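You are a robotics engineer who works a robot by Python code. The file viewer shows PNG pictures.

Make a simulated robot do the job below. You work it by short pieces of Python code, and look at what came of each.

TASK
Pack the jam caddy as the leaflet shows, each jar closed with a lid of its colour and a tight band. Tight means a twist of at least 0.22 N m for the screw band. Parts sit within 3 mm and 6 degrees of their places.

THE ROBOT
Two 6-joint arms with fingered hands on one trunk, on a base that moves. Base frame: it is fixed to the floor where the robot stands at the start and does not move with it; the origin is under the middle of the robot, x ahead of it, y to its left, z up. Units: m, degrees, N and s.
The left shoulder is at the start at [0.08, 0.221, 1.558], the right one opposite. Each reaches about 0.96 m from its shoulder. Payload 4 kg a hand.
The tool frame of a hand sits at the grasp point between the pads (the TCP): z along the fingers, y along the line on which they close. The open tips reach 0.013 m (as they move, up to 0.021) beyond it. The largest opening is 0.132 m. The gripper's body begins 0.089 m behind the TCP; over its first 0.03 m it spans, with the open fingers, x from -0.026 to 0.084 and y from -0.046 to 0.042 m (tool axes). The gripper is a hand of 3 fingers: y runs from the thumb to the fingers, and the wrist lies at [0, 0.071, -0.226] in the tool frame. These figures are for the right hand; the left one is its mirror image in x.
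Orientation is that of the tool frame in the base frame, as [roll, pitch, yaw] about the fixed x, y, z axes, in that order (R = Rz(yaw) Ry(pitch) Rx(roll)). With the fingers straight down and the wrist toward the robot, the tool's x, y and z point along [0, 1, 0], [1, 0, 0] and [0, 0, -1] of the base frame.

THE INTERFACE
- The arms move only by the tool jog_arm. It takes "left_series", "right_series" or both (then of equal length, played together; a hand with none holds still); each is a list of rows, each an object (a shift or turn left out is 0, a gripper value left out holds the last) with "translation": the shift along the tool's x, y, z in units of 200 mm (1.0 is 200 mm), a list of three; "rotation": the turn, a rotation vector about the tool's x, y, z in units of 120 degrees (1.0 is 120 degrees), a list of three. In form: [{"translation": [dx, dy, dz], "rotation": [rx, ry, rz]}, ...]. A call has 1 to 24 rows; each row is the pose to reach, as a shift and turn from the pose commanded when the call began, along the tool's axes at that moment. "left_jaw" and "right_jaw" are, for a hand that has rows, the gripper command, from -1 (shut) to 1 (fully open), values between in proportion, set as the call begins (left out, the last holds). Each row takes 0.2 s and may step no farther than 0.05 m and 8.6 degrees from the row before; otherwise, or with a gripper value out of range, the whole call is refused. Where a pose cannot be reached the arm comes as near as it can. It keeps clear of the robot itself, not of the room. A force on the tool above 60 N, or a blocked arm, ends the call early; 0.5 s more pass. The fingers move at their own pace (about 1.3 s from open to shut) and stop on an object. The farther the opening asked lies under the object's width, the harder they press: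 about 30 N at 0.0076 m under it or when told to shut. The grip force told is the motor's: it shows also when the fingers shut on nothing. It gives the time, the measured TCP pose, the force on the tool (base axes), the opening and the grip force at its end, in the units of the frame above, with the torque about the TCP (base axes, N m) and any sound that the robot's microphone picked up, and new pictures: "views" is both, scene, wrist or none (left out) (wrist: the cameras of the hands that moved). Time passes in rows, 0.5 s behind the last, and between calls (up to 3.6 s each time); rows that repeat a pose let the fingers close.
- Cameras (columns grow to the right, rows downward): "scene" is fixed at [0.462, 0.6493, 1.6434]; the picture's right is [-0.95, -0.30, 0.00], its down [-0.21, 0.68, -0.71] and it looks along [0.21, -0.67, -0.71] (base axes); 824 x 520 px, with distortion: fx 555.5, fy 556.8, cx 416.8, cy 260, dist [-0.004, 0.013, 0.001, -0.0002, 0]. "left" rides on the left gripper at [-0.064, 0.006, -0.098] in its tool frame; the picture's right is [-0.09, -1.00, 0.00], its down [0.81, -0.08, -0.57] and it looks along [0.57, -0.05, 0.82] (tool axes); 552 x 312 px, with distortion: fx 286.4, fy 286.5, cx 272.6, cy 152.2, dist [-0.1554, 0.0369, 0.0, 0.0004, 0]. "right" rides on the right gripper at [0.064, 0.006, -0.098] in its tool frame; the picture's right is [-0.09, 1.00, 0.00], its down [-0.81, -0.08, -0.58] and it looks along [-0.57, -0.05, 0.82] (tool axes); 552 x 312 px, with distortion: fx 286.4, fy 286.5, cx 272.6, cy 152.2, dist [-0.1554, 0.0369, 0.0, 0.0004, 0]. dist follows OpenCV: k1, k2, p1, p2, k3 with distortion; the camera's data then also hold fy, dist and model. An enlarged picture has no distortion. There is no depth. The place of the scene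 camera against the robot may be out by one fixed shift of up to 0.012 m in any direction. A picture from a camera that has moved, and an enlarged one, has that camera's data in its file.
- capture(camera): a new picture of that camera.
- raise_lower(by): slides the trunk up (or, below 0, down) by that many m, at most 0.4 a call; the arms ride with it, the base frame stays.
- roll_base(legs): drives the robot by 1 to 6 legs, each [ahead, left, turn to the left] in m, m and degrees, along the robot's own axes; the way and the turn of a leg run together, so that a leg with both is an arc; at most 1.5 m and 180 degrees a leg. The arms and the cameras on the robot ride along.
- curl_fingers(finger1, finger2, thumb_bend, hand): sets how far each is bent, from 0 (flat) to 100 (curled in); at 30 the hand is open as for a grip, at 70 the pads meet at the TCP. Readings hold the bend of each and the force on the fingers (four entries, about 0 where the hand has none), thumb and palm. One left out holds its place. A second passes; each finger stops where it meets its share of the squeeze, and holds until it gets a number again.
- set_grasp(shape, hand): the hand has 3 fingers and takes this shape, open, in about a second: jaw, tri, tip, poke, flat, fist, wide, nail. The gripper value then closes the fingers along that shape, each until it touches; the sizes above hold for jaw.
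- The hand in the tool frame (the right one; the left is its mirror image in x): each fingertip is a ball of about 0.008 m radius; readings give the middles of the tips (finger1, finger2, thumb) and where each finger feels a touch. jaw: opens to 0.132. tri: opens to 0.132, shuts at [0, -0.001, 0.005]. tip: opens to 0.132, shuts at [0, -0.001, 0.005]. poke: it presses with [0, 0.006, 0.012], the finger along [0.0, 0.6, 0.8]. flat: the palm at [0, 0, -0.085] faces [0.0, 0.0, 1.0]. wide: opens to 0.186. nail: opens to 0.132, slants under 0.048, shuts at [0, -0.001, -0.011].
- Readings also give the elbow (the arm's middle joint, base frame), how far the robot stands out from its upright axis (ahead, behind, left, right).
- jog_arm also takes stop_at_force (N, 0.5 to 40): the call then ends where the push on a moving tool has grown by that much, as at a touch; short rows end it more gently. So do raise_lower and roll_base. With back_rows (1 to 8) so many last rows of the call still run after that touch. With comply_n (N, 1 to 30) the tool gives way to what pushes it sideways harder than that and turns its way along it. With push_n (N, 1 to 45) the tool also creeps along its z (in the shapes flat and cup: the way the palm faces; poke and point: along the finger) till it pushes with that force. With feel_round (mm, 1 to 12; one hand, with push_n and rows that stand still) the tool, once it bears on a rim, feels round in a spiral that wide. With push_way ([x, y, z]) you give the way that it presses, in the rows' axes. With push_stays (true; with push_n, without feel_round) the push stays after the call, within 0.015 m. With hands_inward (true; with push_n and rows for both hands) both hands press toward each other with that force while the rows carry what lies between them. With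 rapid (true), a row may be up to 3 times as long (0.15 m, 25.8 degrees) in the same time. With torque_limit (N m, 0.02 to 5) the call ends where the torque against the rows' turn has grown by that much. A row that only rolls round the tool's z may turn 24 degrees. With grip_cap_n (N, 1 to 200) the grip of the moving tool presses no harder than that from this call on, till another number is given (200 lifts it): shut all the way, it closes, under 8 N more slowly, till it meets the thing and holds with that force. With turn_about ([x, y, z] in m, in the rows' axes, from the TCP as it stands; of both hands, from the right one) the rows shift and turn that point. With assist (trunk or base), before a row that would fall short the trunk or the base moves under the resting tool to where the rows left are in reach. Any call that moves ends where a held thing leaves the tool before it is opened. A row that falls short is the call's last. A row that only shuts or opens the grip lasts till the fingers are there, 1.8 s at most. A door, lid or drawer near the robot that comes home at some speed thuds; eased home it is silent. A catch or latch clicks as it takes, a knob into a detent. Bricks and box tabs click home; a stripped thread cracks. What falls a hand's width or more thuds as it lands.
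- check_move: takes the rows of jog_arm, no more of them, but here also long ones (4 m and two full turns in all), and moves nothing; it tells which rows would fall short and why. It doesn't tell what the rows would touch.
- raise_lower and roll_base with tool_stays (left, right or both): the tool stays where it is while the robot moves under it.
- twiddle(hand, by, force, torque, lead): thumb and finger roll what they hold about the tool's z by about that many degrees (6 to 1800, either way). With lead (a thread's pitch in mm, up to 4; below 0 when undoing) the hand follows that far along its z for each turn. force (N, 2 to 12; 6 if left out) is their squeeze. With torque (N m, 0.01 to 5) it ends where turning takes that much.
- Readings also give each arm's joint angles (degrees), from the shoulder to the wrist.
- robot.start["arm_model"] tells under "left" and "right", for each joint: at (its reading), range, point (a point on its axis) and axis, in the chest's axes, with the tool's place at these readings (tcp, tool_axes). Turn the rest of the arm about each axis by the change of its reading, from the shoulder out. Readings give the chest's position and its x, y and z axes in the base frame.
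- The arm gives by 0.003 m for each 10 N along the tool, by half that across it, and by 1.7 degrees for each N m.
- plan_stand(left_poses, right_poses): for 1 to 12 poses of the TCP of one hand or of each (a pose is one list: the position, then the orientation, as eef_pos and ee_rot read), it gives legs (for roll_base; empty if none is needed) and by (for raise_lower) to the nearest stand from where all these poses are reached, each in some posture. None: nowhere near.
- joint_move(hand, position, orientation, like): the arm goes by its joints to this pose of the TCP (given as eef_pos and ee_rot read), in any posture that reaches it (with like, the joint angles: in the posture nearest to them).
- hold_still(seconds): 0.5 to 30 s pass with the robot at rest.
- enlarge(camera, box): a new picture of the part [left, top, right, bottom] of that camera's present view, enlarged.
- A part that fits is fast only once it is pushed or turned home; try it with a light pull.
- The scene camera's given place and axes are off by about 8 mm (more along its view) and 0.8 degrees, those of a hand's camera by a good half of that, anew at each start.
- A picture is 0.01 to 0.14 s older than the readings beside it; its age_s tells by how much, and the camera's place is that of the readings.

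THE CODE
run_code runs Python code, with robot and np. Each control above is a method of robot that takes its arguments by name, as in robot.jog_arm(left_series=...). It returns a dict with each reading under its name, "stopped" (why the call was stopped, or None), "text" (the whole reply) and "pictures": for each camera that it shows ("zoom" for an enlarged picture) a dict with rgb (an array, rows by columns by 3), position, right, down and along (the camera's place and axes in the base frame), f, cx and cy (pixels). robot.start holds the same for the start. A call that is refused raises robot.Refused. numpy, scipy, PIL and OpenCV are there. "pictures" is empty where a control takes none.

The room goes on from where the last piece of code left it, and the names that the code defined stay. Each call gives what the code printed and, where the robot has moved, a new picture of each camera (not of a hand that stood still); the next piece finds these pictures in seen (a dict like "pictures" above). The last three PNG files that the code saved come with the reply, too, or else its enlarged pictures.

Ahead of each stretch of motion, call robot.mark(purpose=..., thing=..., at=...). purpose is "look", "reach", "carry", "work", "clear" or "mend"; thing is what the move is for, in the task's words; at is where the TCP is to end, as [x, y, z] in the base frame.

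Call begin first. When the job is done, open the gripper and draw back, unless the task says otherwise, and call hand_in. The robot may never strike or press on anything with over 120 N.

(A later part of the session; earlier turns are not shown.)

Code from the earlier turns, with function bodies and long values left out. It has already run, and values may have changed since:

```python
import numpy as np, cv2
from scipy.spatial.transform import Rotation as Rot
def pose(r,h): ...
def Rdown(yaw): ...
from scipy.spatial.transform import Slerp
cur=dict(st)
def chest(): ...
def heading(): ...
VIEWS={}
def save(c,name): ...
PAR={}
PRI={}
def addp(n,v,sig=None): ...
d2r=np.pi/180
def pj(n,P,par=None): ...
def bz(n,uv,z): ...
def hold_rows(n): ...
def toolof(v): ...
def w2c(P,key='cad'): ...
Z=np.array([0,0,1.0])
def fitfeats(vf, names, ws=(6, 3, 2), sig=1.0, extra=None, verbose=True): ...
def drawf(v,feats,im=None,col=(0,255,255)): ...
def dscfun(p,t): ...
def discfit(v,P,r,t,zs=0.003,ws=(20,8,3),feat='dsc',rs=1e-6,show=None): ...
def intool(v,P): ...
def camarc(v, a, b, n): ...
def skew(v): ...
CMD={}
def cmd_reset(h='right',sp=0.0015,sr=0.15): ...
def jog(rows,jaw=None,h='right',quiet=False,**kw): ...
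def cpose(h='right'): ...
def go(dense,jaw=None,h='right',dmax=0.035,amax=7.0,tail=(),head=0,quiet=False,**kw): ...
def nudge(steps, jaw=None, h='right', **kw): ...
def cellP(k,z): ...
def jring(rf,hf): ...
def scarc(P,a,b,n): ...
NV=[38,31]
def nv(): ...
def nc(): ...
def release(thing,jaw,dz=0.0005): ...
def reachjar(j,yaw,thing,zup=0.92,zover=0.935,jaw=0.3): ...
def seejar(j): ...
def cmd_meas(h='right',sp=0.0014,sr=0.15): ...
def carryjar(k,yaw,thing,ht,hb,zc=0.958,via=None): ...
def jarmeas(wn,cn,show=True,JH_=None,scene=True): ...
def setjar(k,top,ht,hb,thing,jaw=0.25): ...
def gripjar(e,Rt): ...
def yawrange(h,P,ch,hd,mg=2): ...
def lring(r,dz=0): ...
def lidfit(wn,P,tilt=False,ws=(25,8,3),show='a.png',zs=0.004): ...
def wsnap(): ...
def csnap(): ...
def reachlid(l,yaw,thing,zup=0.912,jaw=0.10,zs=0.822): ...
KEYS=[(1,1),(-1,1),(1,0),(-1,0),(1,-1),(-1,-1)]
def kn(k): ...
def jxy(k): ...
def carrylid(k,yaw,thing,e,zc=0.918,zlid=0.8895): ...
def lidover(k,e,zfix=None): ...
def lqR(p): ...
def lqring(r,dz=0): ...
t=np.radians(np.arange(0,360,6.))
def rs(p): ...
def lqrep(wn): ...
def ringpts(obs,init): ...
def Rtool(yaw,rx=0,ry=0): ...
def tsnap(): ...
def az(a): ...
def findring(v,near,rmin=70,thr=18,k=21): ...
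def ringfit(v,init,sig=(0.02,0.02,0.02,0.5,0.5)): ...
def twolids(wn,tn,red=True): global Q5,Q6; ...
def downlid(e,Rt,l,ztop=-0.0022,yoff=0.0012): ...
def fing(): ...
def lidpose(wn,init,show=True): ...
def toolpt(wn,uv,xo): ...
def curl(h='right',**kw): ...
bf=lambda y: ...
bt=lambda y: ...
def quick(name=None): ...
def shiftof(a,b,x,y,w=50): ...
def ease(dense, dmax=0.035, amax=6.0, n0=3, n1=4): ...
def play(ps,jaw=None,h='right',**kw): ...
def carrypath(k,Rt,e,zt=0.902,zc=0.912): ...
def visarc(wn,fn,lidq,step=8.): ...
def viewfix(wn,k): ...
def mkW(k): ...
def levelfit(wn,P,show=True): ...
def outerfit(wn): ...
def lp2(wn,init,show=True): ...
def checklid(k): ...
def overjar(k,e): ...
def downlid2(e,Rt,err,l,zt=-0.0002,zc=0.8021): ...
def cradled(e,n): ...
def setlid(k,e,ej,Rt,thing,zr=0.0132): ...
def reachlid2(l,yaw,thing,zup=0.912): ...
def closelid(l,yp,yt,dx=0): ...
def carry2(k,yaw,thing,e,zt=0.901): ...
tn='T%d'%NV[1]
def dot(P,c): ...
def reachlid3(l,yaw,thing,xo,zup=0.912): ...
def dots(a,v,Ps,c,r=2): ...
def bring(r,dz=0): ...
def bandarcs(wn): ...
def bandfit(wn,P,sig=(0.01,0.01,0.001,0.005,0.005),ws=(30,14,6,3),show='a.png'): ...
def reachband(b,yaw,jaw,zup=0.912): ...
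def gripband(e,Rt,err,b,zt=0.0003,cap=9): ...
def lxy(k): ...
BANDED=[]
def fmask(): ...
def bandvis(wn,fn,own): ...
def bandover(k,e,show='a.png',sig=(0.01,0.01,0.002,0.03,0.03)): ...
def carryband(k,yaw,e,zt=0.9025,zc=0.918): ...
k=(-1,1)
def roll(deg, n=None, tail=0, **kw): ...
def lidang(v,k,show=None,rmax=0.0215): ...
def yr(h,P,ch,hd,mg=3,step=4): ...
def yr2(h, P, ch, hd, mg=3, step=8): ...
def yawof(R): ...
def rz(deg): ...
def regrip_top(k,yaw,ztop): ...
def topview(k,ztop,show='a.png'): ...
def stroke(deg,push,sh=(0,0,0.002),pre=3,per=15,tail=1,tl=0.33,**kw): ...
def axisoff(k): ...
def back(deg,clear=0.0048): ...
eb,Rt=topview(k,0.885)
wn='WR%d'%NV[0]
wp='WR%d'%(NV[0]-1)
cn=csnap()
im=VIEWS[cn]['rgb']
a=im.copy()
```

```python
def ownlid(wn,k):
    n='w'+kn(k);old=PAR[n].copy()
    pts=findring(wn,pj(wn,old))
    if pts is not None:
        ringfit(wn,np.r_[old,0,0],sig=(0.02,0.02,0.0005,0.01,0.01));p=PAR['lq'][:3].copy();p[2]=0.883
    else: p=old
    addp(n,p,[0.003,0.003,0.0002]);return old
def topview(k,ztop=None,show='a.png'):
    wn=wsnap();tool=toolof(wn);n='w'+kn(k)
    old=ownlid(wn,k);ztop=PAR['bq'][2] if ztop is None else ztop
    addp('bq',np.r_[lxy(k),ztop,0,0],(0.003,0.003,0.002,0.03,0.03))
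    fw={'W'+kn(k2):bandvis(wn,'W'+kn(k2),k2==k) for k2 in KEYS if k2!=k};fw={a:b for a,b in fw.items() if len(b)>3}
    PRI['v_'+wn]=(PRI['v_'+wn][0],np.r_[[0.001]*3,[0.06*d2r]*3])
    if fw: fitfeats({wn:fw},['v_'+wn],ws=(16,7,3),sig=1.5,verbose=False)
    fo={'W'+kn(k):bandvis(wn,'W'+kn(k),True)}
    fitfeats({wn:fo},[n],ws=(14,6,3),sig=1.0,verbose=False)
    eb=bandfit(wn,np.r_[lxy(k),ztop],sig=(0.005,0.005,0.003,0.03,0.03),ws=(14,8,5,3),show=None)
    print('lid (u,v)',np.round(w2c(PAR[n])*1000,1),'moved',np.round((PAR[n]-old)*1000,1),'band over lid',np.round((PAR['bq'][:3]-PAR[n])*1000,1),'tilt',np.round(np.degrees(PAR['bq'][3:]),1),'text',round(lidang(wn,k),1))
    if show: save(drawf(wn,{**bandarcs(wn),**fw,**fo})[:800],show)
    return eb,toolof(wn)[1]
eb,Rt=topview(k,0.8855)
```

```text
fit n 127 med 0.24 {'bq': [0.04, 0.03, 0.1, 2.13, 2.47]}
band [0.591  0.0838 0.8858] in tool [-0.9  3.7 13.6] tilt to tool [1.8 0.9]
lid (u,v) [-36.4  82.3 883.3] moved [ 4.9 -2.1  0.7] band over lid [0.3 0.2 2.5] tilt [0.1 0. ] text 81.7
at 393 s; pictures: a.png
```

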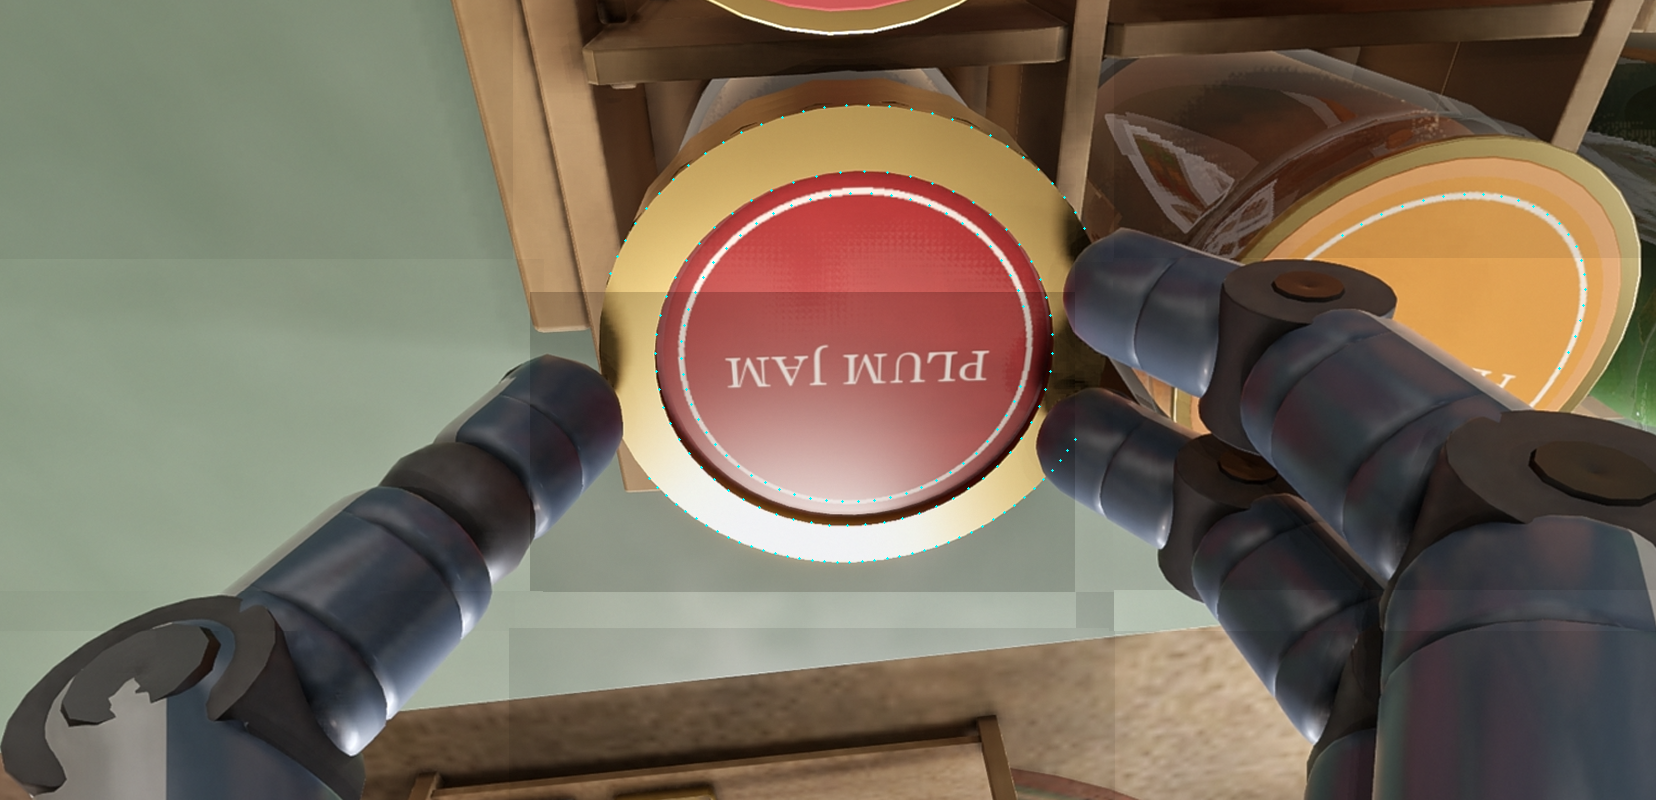

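```python
print(round(lidang('WR159',k),1))
Rt=Rdown(38);Pt=np.r_[PAR['bq'][:2]-(Rt@np.array([0,0.001,0]))[:2],0.905]
robot.mark(purpose='mend',thing='red jar',at=[float(x) for x in np.r_[Pt[:2],0.8855]])
P0,R0=cpose();sl=Slerp([0,1],Rot.from_matrix(np.array([R0,Rt])))
ps=[(P0+Z*0.003,R0),(P0+Z*0.0065,R0),(P0+Z*0.009,sl(0.06).as_matrix())]+[(P0+Z*0.009+(Pt-P0-Z*0.009)*f,sl(f).as_matrix()) for f in (0.25,0.44,0.63,0.82,0.95,1)]
play(ps,jaw=0.17);fing()
eb,Rt=topview(k,0.8858)
```

```text
88.6
t 395.6 stop None
  right [0.5904, 0.0835, 0.9049] [-179.5, -0.5, 38.0] F [-0.2, -0.6, 0.0] T [0.0, 0.01, -0.01] w 0.0773 g 0.1 q [5.6, 37.5, 0.0, 59.7, 38.4, -83.6, 107.7]
tips [ 46.4  46.2 -46.8] [6.  5.3 3.8] sum 93.1 forces [0.1, 0.0, 0.1, 0.0, 0.0, 0.1] touch 
fit n 126 med 0.24 {'bq': [0.04, 0.03, 0.11, 2.57, 2.57]}
band [0.5908 0.0826 0.8848] in tool [ 0.7  0.5 19.7] tilt to tool [-0.5  0.6]
lid (u,v) [-36.   81.1 882.9] moved [ 0.3 -1.2 -0.4] band over lid [-0.2  0.2  1.8] tilt [-0. -0.] text 81.4
at 396 s; pictures: scene, right, a.png
```

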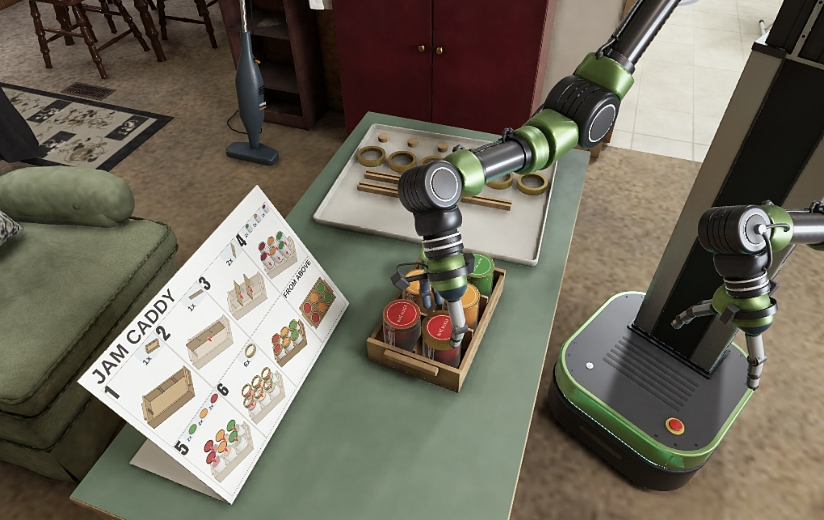

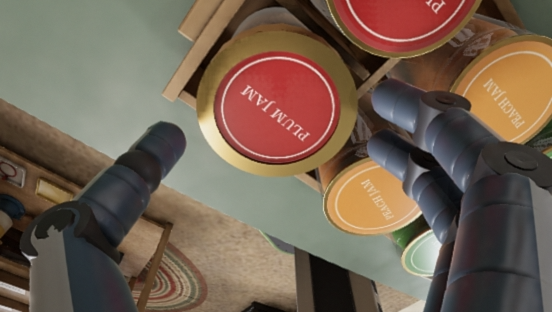

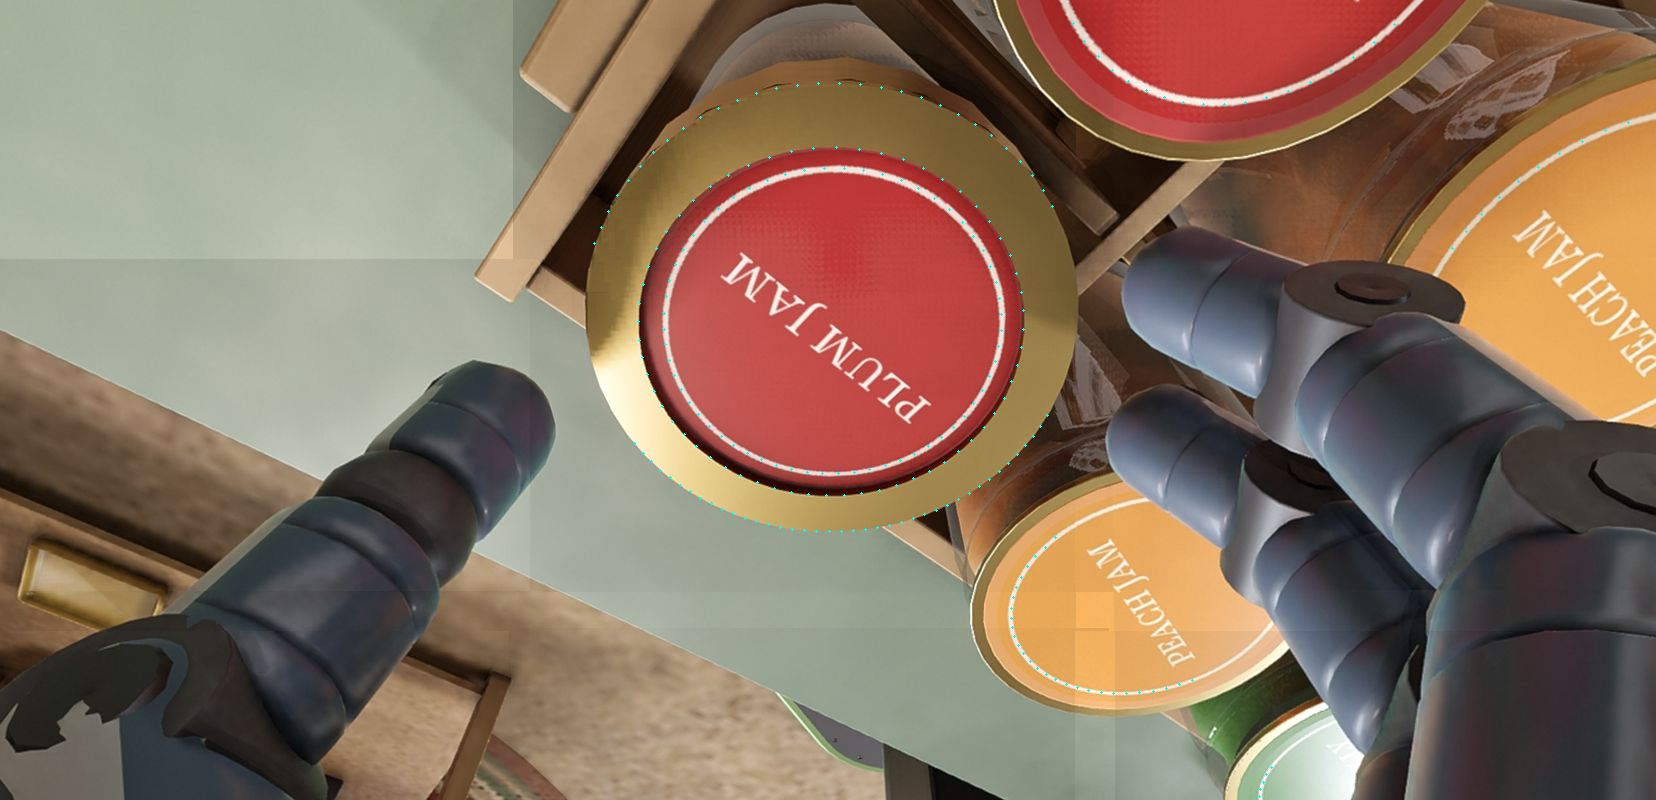

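```python
P0,R0=cpose();D=Rdown(38)@R0.T
d=Rt@(eb-np.array([0,0.001,-0.0008]));dz=-d[2];d[2]=0;d*=0.7
r=nudge([(d-Z*dz*f,D) for f in (0.2,0.45,0.7,0.9,1)],stop_at_force=3)
if not r['stopped']:
    jog(hold_rows(1),jaw=-1,grip_cap_n=25);fing()
eb,Rt=topview(k,0.8848)
```

```text
t 397.0 stop None
  right [0.5901, 0.0829, 0.8847] [-179.5, -0.5, 38.0] F [-0.3, 0.1, 0.0] T [-0.02, 0.01, 0.0] w 0.0773 g 0.1 q [5.6, 37.7, 0.0, 56.0, 38.6, -80.9, 105.6]
t 398.1 stop None
  right [0.5898, 0.083, 0.8844] [-179.5, -0.5, 38.0] F [-0.2, 0.7, 0.1] T [-0.05, -0.05, 0.02] w 0.0653 g 25.1 q [5.6, 37.6, 0.0, 56.0, 38.6, -80.9, 105.6]
tips [ 42.4  41.2 -40.3] [4.7 5.5 4.5] sum 82.1 forces [11.6, 11.6, 0.0, 0.0, 23.4, 0.0] touch [[0.0096, 0.0368, 0.005], [-0.0105, 0.0364, 0.0051], [0.0008, -0.0357, 0.0037]]
fit n 128 med 0.27 {'bq': [0.03, 0.03, 0.08, 1.9, 1.92]}
band [0.5914 0.082  0.885 ] in tool [ 0.8  1.3 -0.9] tilt to tool [0.  0.3]
lid (u,v) [-35.   80.5 883.3] moved [ 0.8 -0.7  0.3] band over lid [-0.4  0.3  1.8] tilt [0.5 0.1] text 81.2
at 398 s; pictures: scene, right, a.png
```

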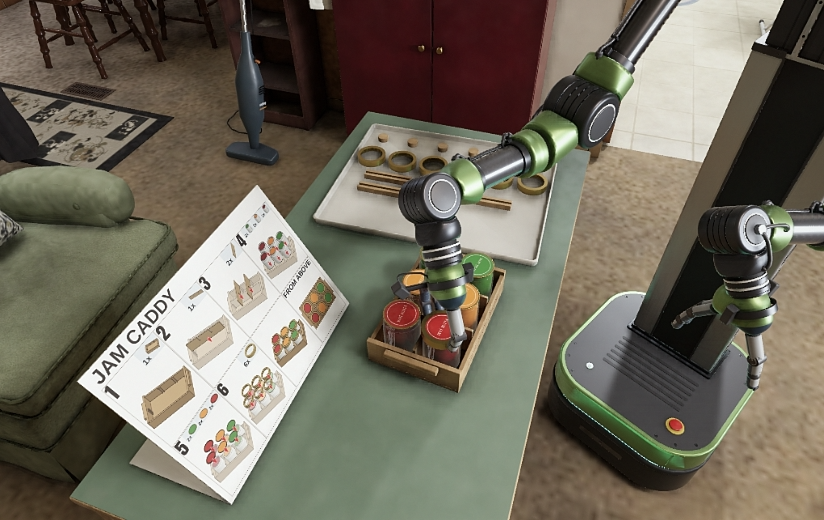

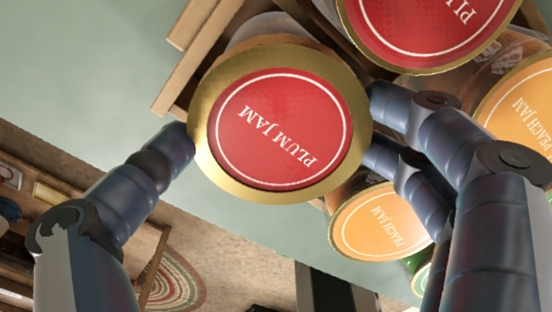

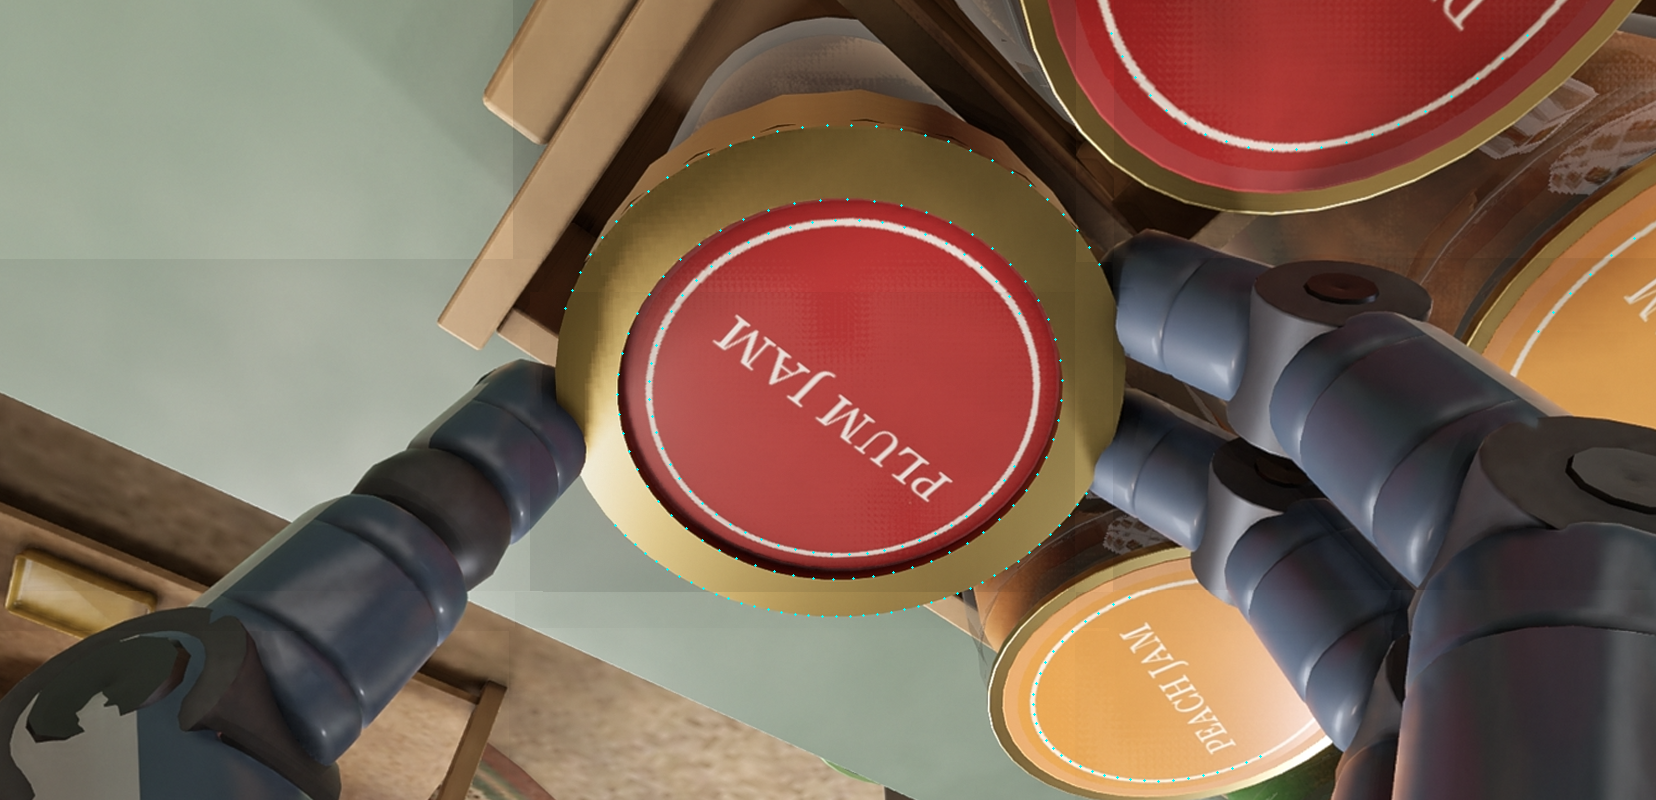

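```python
print(np.round(w2c(cellP(k,0.885))*1000,1))
wn='WR%d'%NV[0];tool=toolof(wn)
CMD['right'][1]=pose(cur,'right')[1].copy();P0,R0=cpose()
Rt=Rdown(47);dP=np.r_[cellP(k,0)[:2]-(Rt@np.r_[eb[:2],0])[:2]-tool[0][:2],0];print(np.round(dP*1000,1));dP*=0.9
sl=Slerp([0,1],Rot.from_matrix(np.array([R0,Rt])))
ps=[(P0+Z*0.0025,R0),(P0+Z*0.005,R0),(P0+Z*0.005+dP*0.45,sl(0.45).as_matrix()),(P0+Z*0.005+dP*0.9,sl(0.9).as_matrix()),(P0+Z*0.005+dP,Rt)]
play(ps);fing()
eb,Rt=topview(k,0.887)
```

```text
[-41.2  82.5 885. ]
[-5.5  2.1  0. ]
t 399.8 stop None
  right [0.5857, 0.0844, 0.8887] [-180.0, -0.2, 47.1] F [-0.4, 0.4, -4.4] T [0.01, 0.0, -0.02] w 0.0653 g 25.3 q [5.3, 39.9, 0.0, 52.9, 39.6, -85.9, 98.6]
tips [ 42.4  41.2 -41.3] [4.7 5.5 2.9] sum 83.1 forces [12.6, 12.7, 0.0, 0.1, 24.9, 0.0] touch [[0.0106, 0.0374, 0.0053], [-0.0101, 0.0357, 0.0049], [0.0007, -0.0344, 0.004]]
fit n 127 med 0.26 {'bq': [0.03, 0.03, 0.08, 1.92, 1.87]}
band [0.587  0.0835 0.8893] in tool [ 0.8  1.3 -0.6] tilt to tool [0.1 0.2]
lid (u,v) [-40.6  80.6 883.2] moved [-5.5  0.7 -0. ] band over lid [0.7 1.1 6.1] tilt [0.1 0.1] text 89.9
at 400 s; pictures: scene, right, a.png
```

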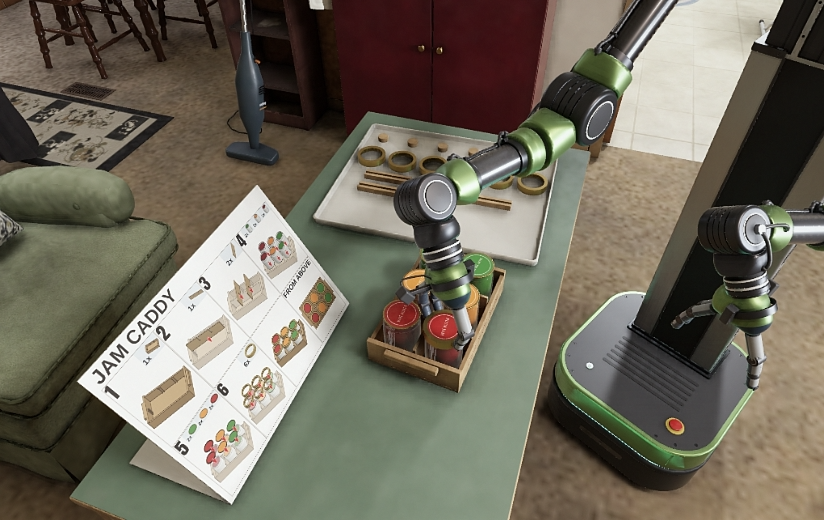

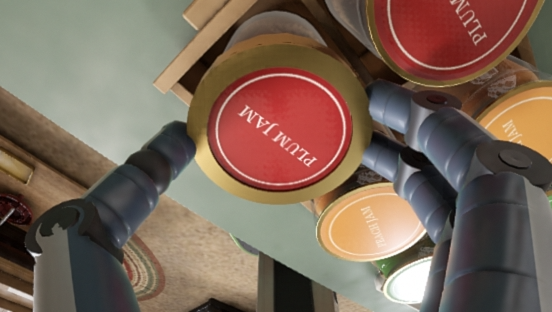

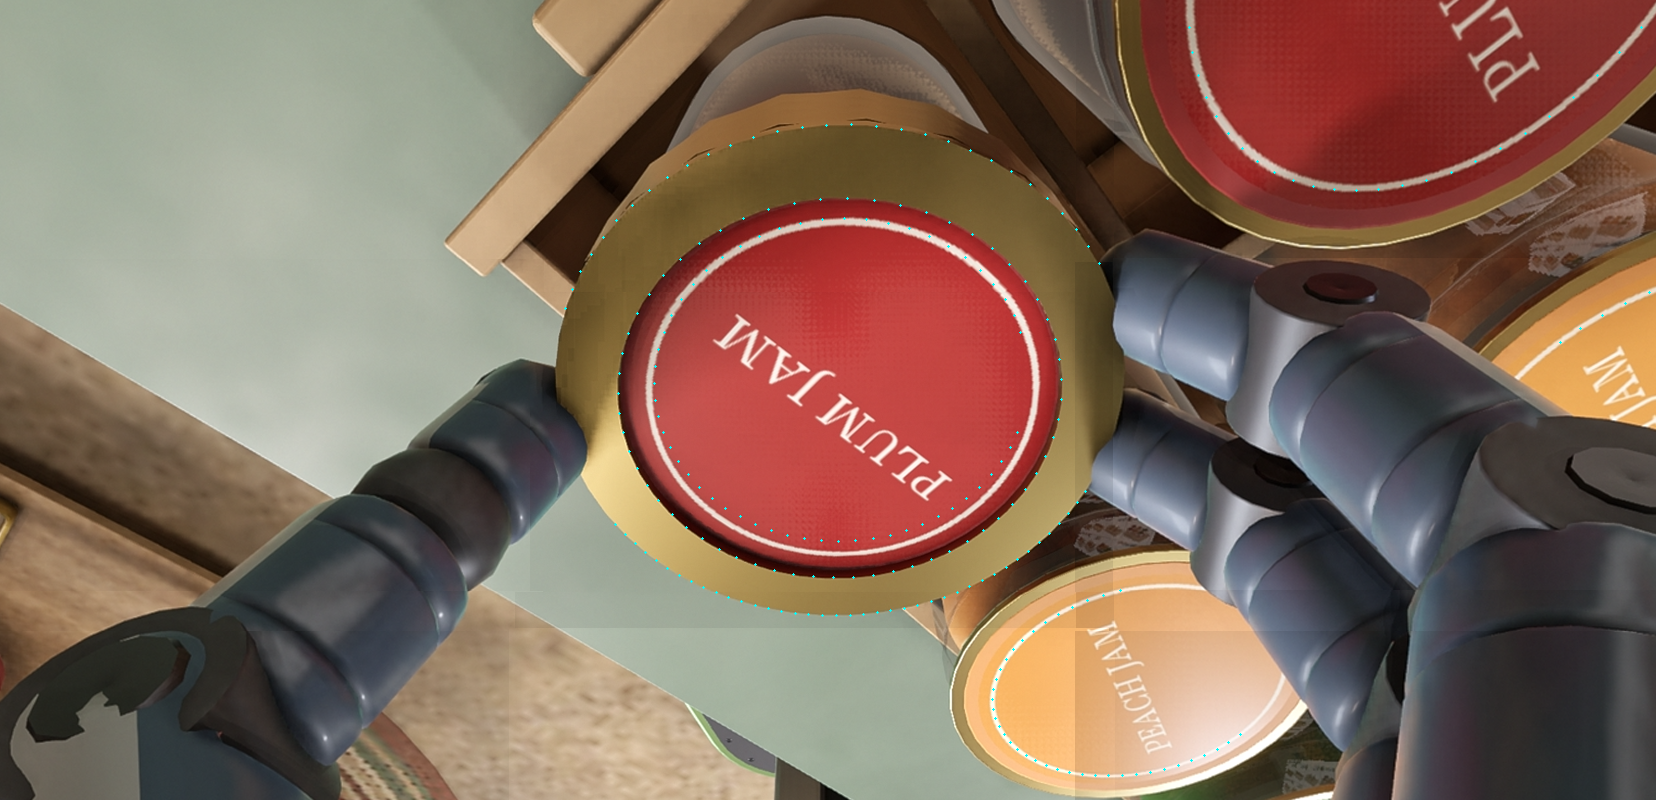

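```python
d=np.r_[cellP(k,0)[:2]-PAR['bq'][:2],0]*0.6
r=nudge([d-Z*0.002,d-Z*0.004,d-Z*0.0055],stop_at_force=4)
P0,_=cpose();robot.mark(purpose='work',thing='screw band',at=[float(x) for x in P0])
r=stroke(12,25,sh=(0,0,0.002),pre=4,per=2,tail=2,tl=0.45)
PAR['w'+kn(k)][2]=0.883
eb,Rt=topview(k,0.8848)
```

```text
t 400.8 stop None
  right [0.5833, 0.0849, 0.8853] [-179.9, -0.1, 47.0] F [-0.6, -0.2, -2.2] T [0.01, -0.04, 0.03] w 0.0653 g 24.8 q [5.2, 40.2, 0.0, 51.6, 39.6, -85.2, 98.1]
t 404.6 stop None
  right [0.5854, 0.0894, 0.8809] [-179.9, -0.7, 35.5] F [0.3, -0.4, 20.9] T [-0.17, -0.1, 0.34] w 0.0647 g 25.2 q [4.7, 37.9, 0.0, 54.9, 37.7, -78.1, 107.8]
tips [ 42.4  41.2 -41.3] [4.7 5.5 2.9] sum 83.1 forces [14.6, 13.9, 0.1, 0.0, 28.0, 0.1] touch [[0.0106, 0.0369, 0.0056], [-0.0111, 0.0363, 0.0046], [0.0014, -0.0344, 0.0031]]
mean F [0.61, -0.58, 19.96]
fit n 129 med 0.26 {'bq': [0.03, 0.03, 0.08, 1.83, 1.88]}
band [0.5868 0.0872 0.8846] in tool [ 1.   1.4 -3.1] tilt to tool [-0.1  0.6]
lid (u,v) [-40.1  85.2 883.2] moved [1.  4.6 0.2] band over lid [-0.5  0.2  1.4] tilt [ 0.1 -0.1] text 80.4
at 405 s; pictures: scene, right, a.png
```

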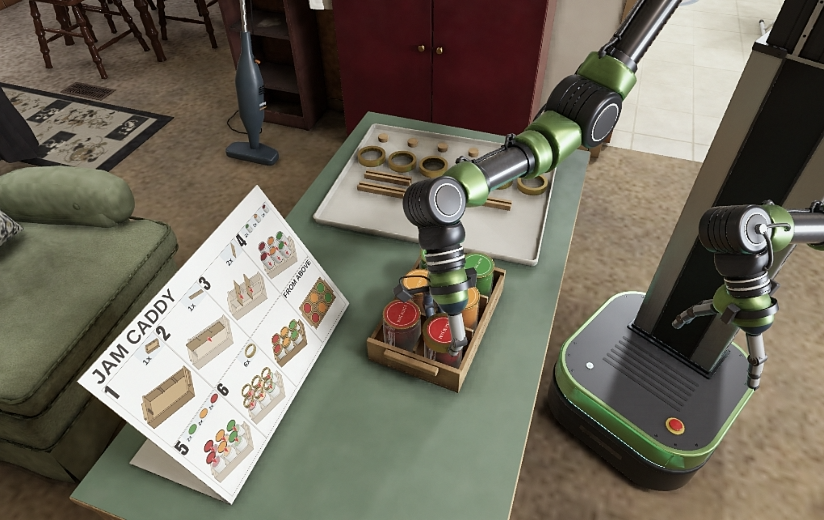

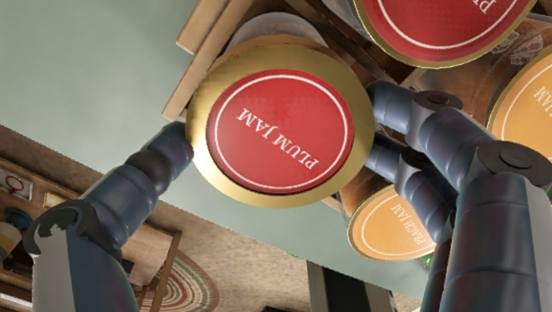

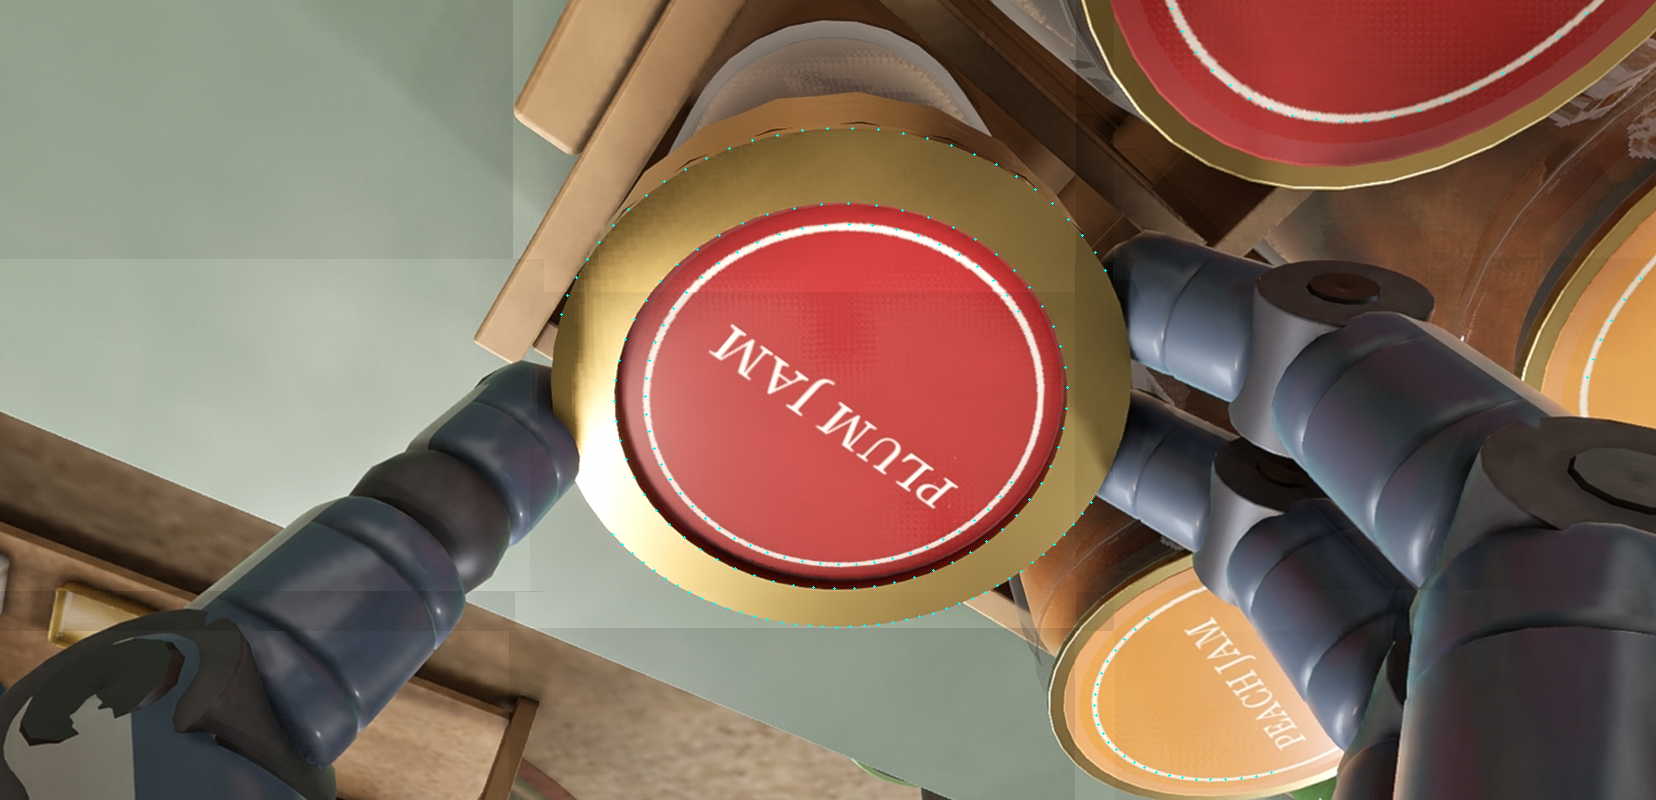

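```python
P0,_=cpose();robot.mark(purpose='mend',thing='red jar',at=[float(x) for x in P0+Z*0.004])
d=np.array([0.001,0.0005,0])
nudge([Z*0.004,Z*0.008,Z*0.012+d*0.5,Z*0.015+d,Z*0.017+d]);cmd_reset();fing()
def bandonly(k,ztop,show='a.png'):
    wn=wsnap();tool=toolof(wn)
    eb=bandfit(wn,tool[0]+tool[1]@ztop,sig=(0.005,0.005,0.003,0.03,0.03),ws=(14,8,5,3),show=None)
    fw={'W'+kn(k2):bandvis(wn,'W'+kn(k2),False) for k2 in KEYS if k2!=k};fw={a:b for a,b in fw.items() if len(b)>3}
    PRI['v_'+wn]=(PRI['v_'+wn][0],np.r_[[0.001]*3,[0.06*d2r]*3])
    if fw: fitfeats({wn:fw},['v_'+wn],ws=(16,7,3),sig=1.5,verbose=False)
    tool=toolof(wn);PAR['bq'][:3]=tool[0]+tool[1]@eb
    print('band (u,v,z)',np.round(w2c(PAR['bq'][:3])*1000,1),'tilt',np.round(np.degrees(PAR['bq'][3:]),1))
    if show: save(drawf(wn,{**bandarcs(wn),**fw})[:800],show)
    return eb,tool[1]
eb,Rt=bandonly(k,eb)
```

```text
t 406.2 stop None
  right [0.5858, 0.0855, 0.8845] [-179.8, 0.1, 35.0] F [0.1, 0.5, -5.4] T [0.01, 0.0, -0.01] w 0.0648 g 24.9 q [4.9, 37.2, 0.0, 57.1, 37.6, -79.6, 109.4]
tips [ 42.4  41.2 -41.3] [4.7 5.5 2.9] sum 83.1 forces [13.5, 13.2, 0.0, 0.0, 25.8, 0.0] touch [[0.0099, 0.0369, 0.0052], [-0.0098, 0.036, 0.0049], [0.0002, -0.0353, 0.0031]]
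fit n 129 med 0.25 {'bq': [0.03, 0.03, 0.08, 1.89, 1.94]}
band [0.5875 0.0841 0.887 ] in tool [ 0.9  1.4 -1.4] tilt to tool [0.2 0.5]
band (u,v,z) [-39.8  82.1 887.3] tilt [-0.1  0.7]
at 406 s; pictures: scene, right, a.png
```

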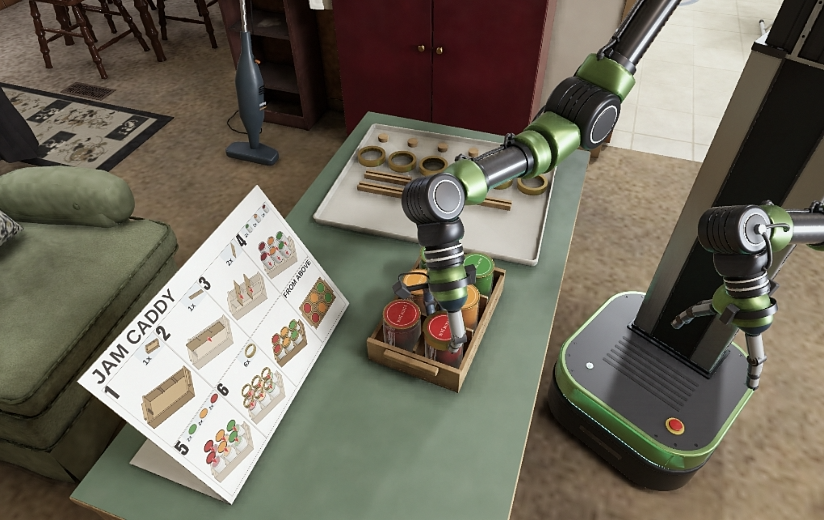

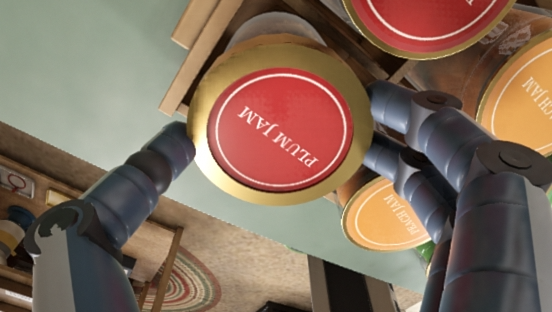

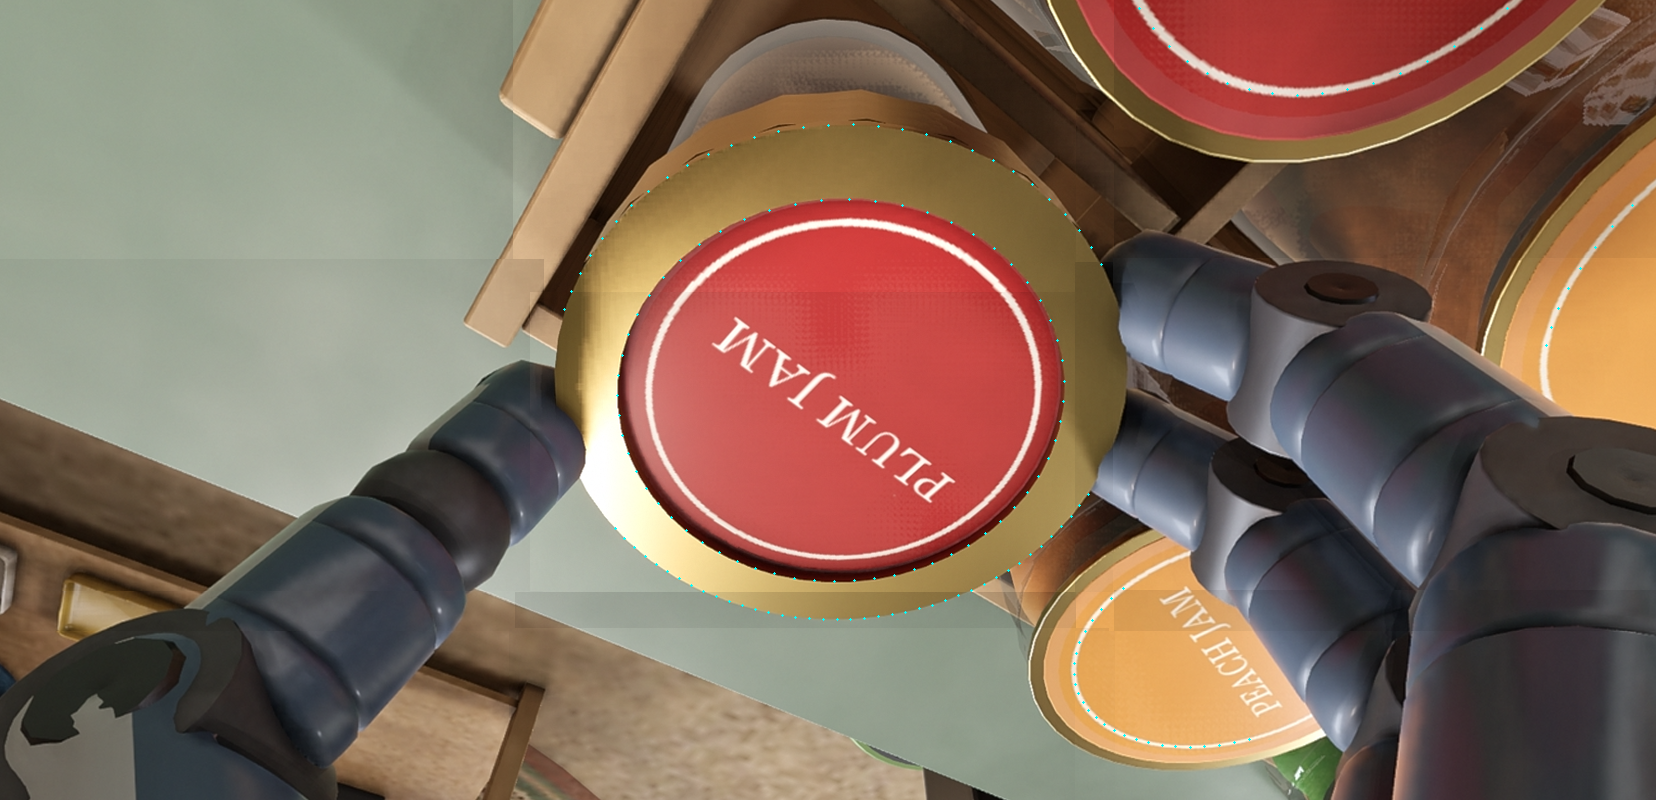

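```python
r=nudge([-Z*0.002,-Z*0.004,-Z*0.0052],stop_at_force=5)
P0,_=cpose();robot.mark(purpose='clear',thing='screw band',at=[float(x) for x in P0+Z*0.03])
nudge([Z*0.0,Z*0.0],jaw=0.15,grip_cap_n=9);fing()
PAR['w'+kn(k)]=np.r_[PAR['bq'][:2],0.883]
eb,Rt=topview(k,0.8848)
```

```text
t 407.4 stop None
  right [0.5853, 0.0858, 0.8834] [-179.9, 0.0, 35.0] F [-0.6, 0.2, -1.2] T [-0.06, -0.02, -0.03] w 0.0648 g 25.5 q [4.9, 37.4, 0.0, 56.4, 37.6, -79.1, 109.0]
t 409.5 stop None
  right [0.5851, 0.0855, 0.8836] [-179.8, 0.0, 35.0] F [-0.3, -0.3, -0.1] T [0.0, 0.01, 0.0] w 0.0757 g 0.1 q [4.9, 37.3, 0.0, 56.6, 37.6, -79.3, 109.2]
tips [ 45.7  46.2 -47. ] [5.1 5.1 3.7] sum 92.9 forces [0.0, 0.0, 0.0, 0.0, 0.1, 0.1] touch 
fit n 126 med 0.25 {'bq': [0.03, 0.03, 0.08, 1.82, 1.88]}
band [0.5863 0.0841 0.885 ] in tool [ 0.6  1.1 -1.3] tilt to tool [-0.1 -0.2]
lid (u,v) [-40.3  82.1 883.4] moved [-0.5  0.1  0.4] band over lid [-0.4  0.2  1.6] tilt [ 0.2 -0.1] text 78.7
at 410 s; pictures: scene, right, a.png
```

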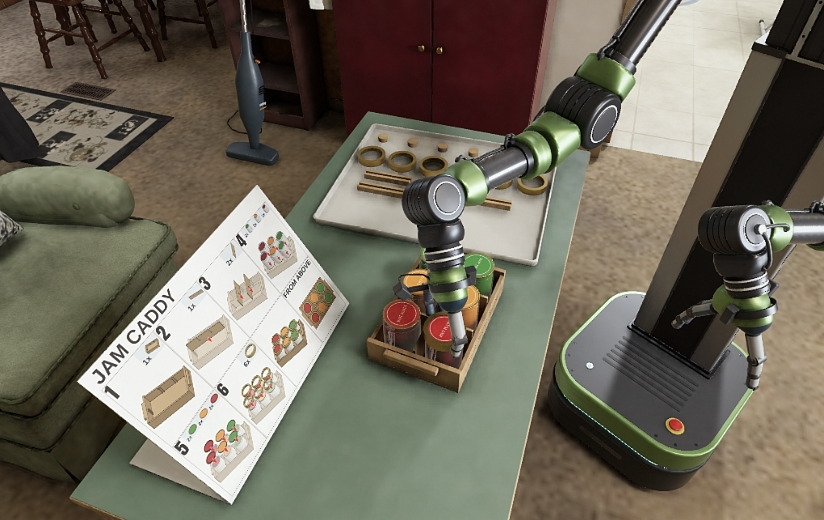

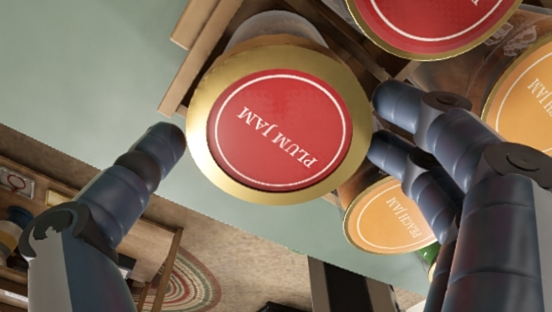

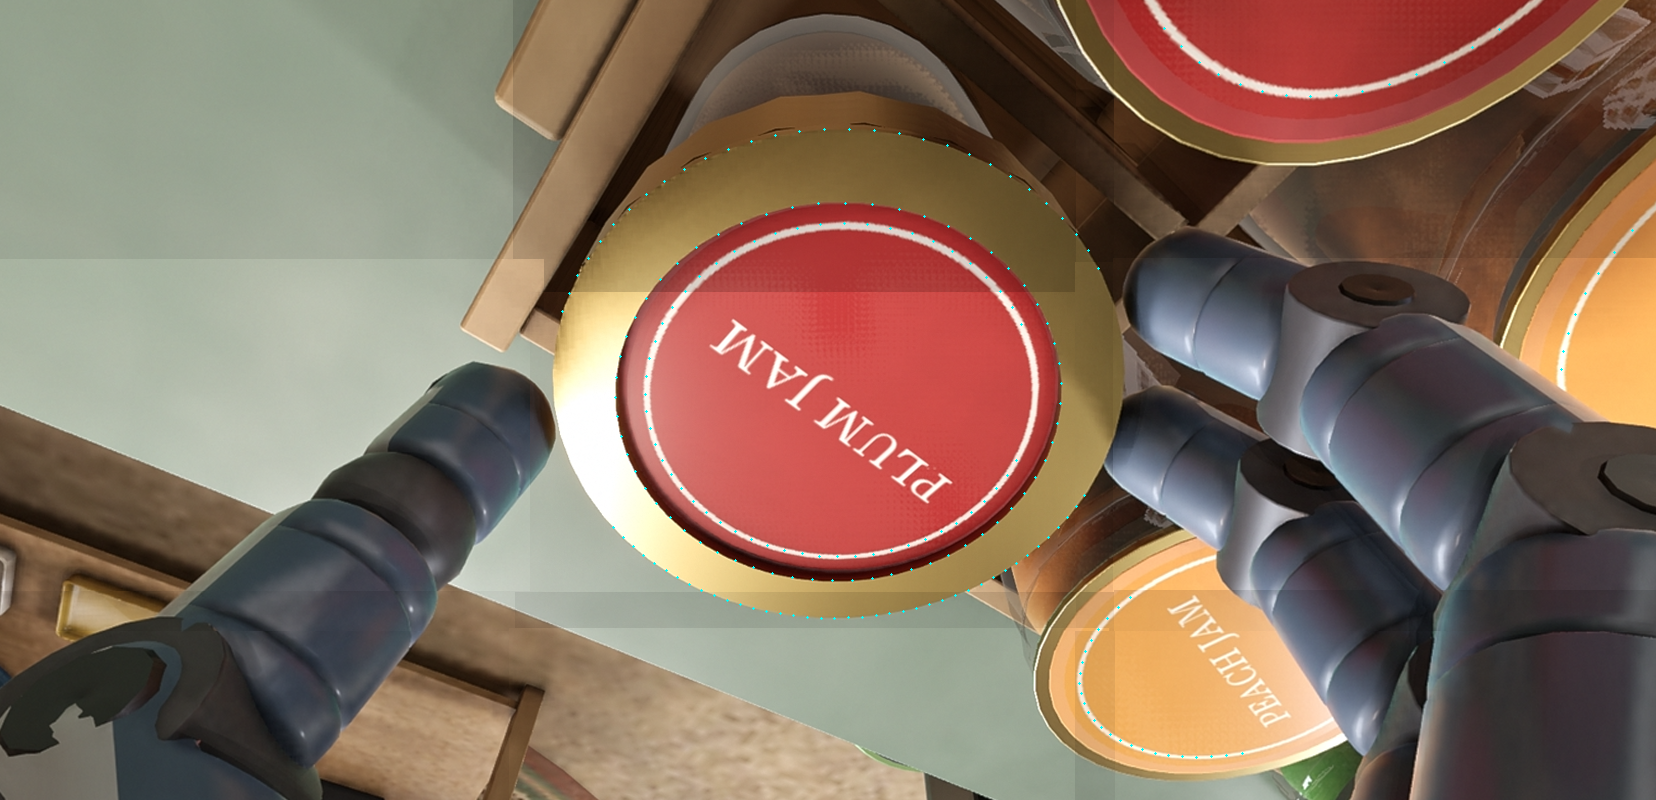

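```python
BANDED.append(k)
print([np.round(bz('WR111',np.array(q,float),0.797),4) for q in ((607,772),(420,700))])
print([np.round(bz(tn,np.array(q,float)/3,0.797),4) for q in ((575,1070),(1385,1208))])
for b in ('b5','b6','b3','b2','b1'):
    print(b,[yawrange('right',np.r_[PAR[b],z],chest(),heading()) for z in (0.803,0.85)])
for k2 in KEYS: print(k2,[yawrange('right',np.r_[lxy(k2),z],chest(),heading(),mg=3) for z in (0.893,0.908)])
```

```text
[array([ 0.5521, -0.4037,  0.797 ]), array([ 0.6062, -0.4024,  0.797 ])]
[array([ 0.9207, -0.4099,  0.797 ]), array([ 0.8016, -0.4118,  0.797 ])]
b5 [[(-180, -96), (-82, 16), (166, 178)], [(-180, -98), (-82, 6), (176, 178)]]
b6 [[(-180, -96), (-84, 14), (166, 178)], [(-180, -96), (-82, 4), (178, 178)]]
b3 [[(-180, -98), (-82, 30), (152, 178)], [(-180, -98), (-80, 16), (164, 178)]]
b2 [[(-180, -98), (-82, 56), (124, 178)], [(-180, -98), (-80, 36), (146, 178)]]
b1 [[(-156, -96), (-82, -22)], [(-178, -98), (-82, -2)]]
(1, 1) [[(-118, -44), (-26, 50)], [(-124, -44), (-24, 54)]]
(-1, 1) [[(-138, -38), (-18, 84)], [(-144, -38), (-18, 90)]]
(1, 0) [[(-162, -48), (-28, 86)], [(-154, -48), (-28, 78)]]
(-1, 0) [[(-138, -42), (-20, 78)], [(-134, -42), (-20, 74)]]
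(1, -1) [[(-144, -54), (-32, 60)], [(-142, -54), (-32, 56)]]
(-1, -1) [[(-130, -46), (-24, 62)], [(-128, -46), (-24, 58)]]
at 410 s; pictures: none, as the robot has not moved
```

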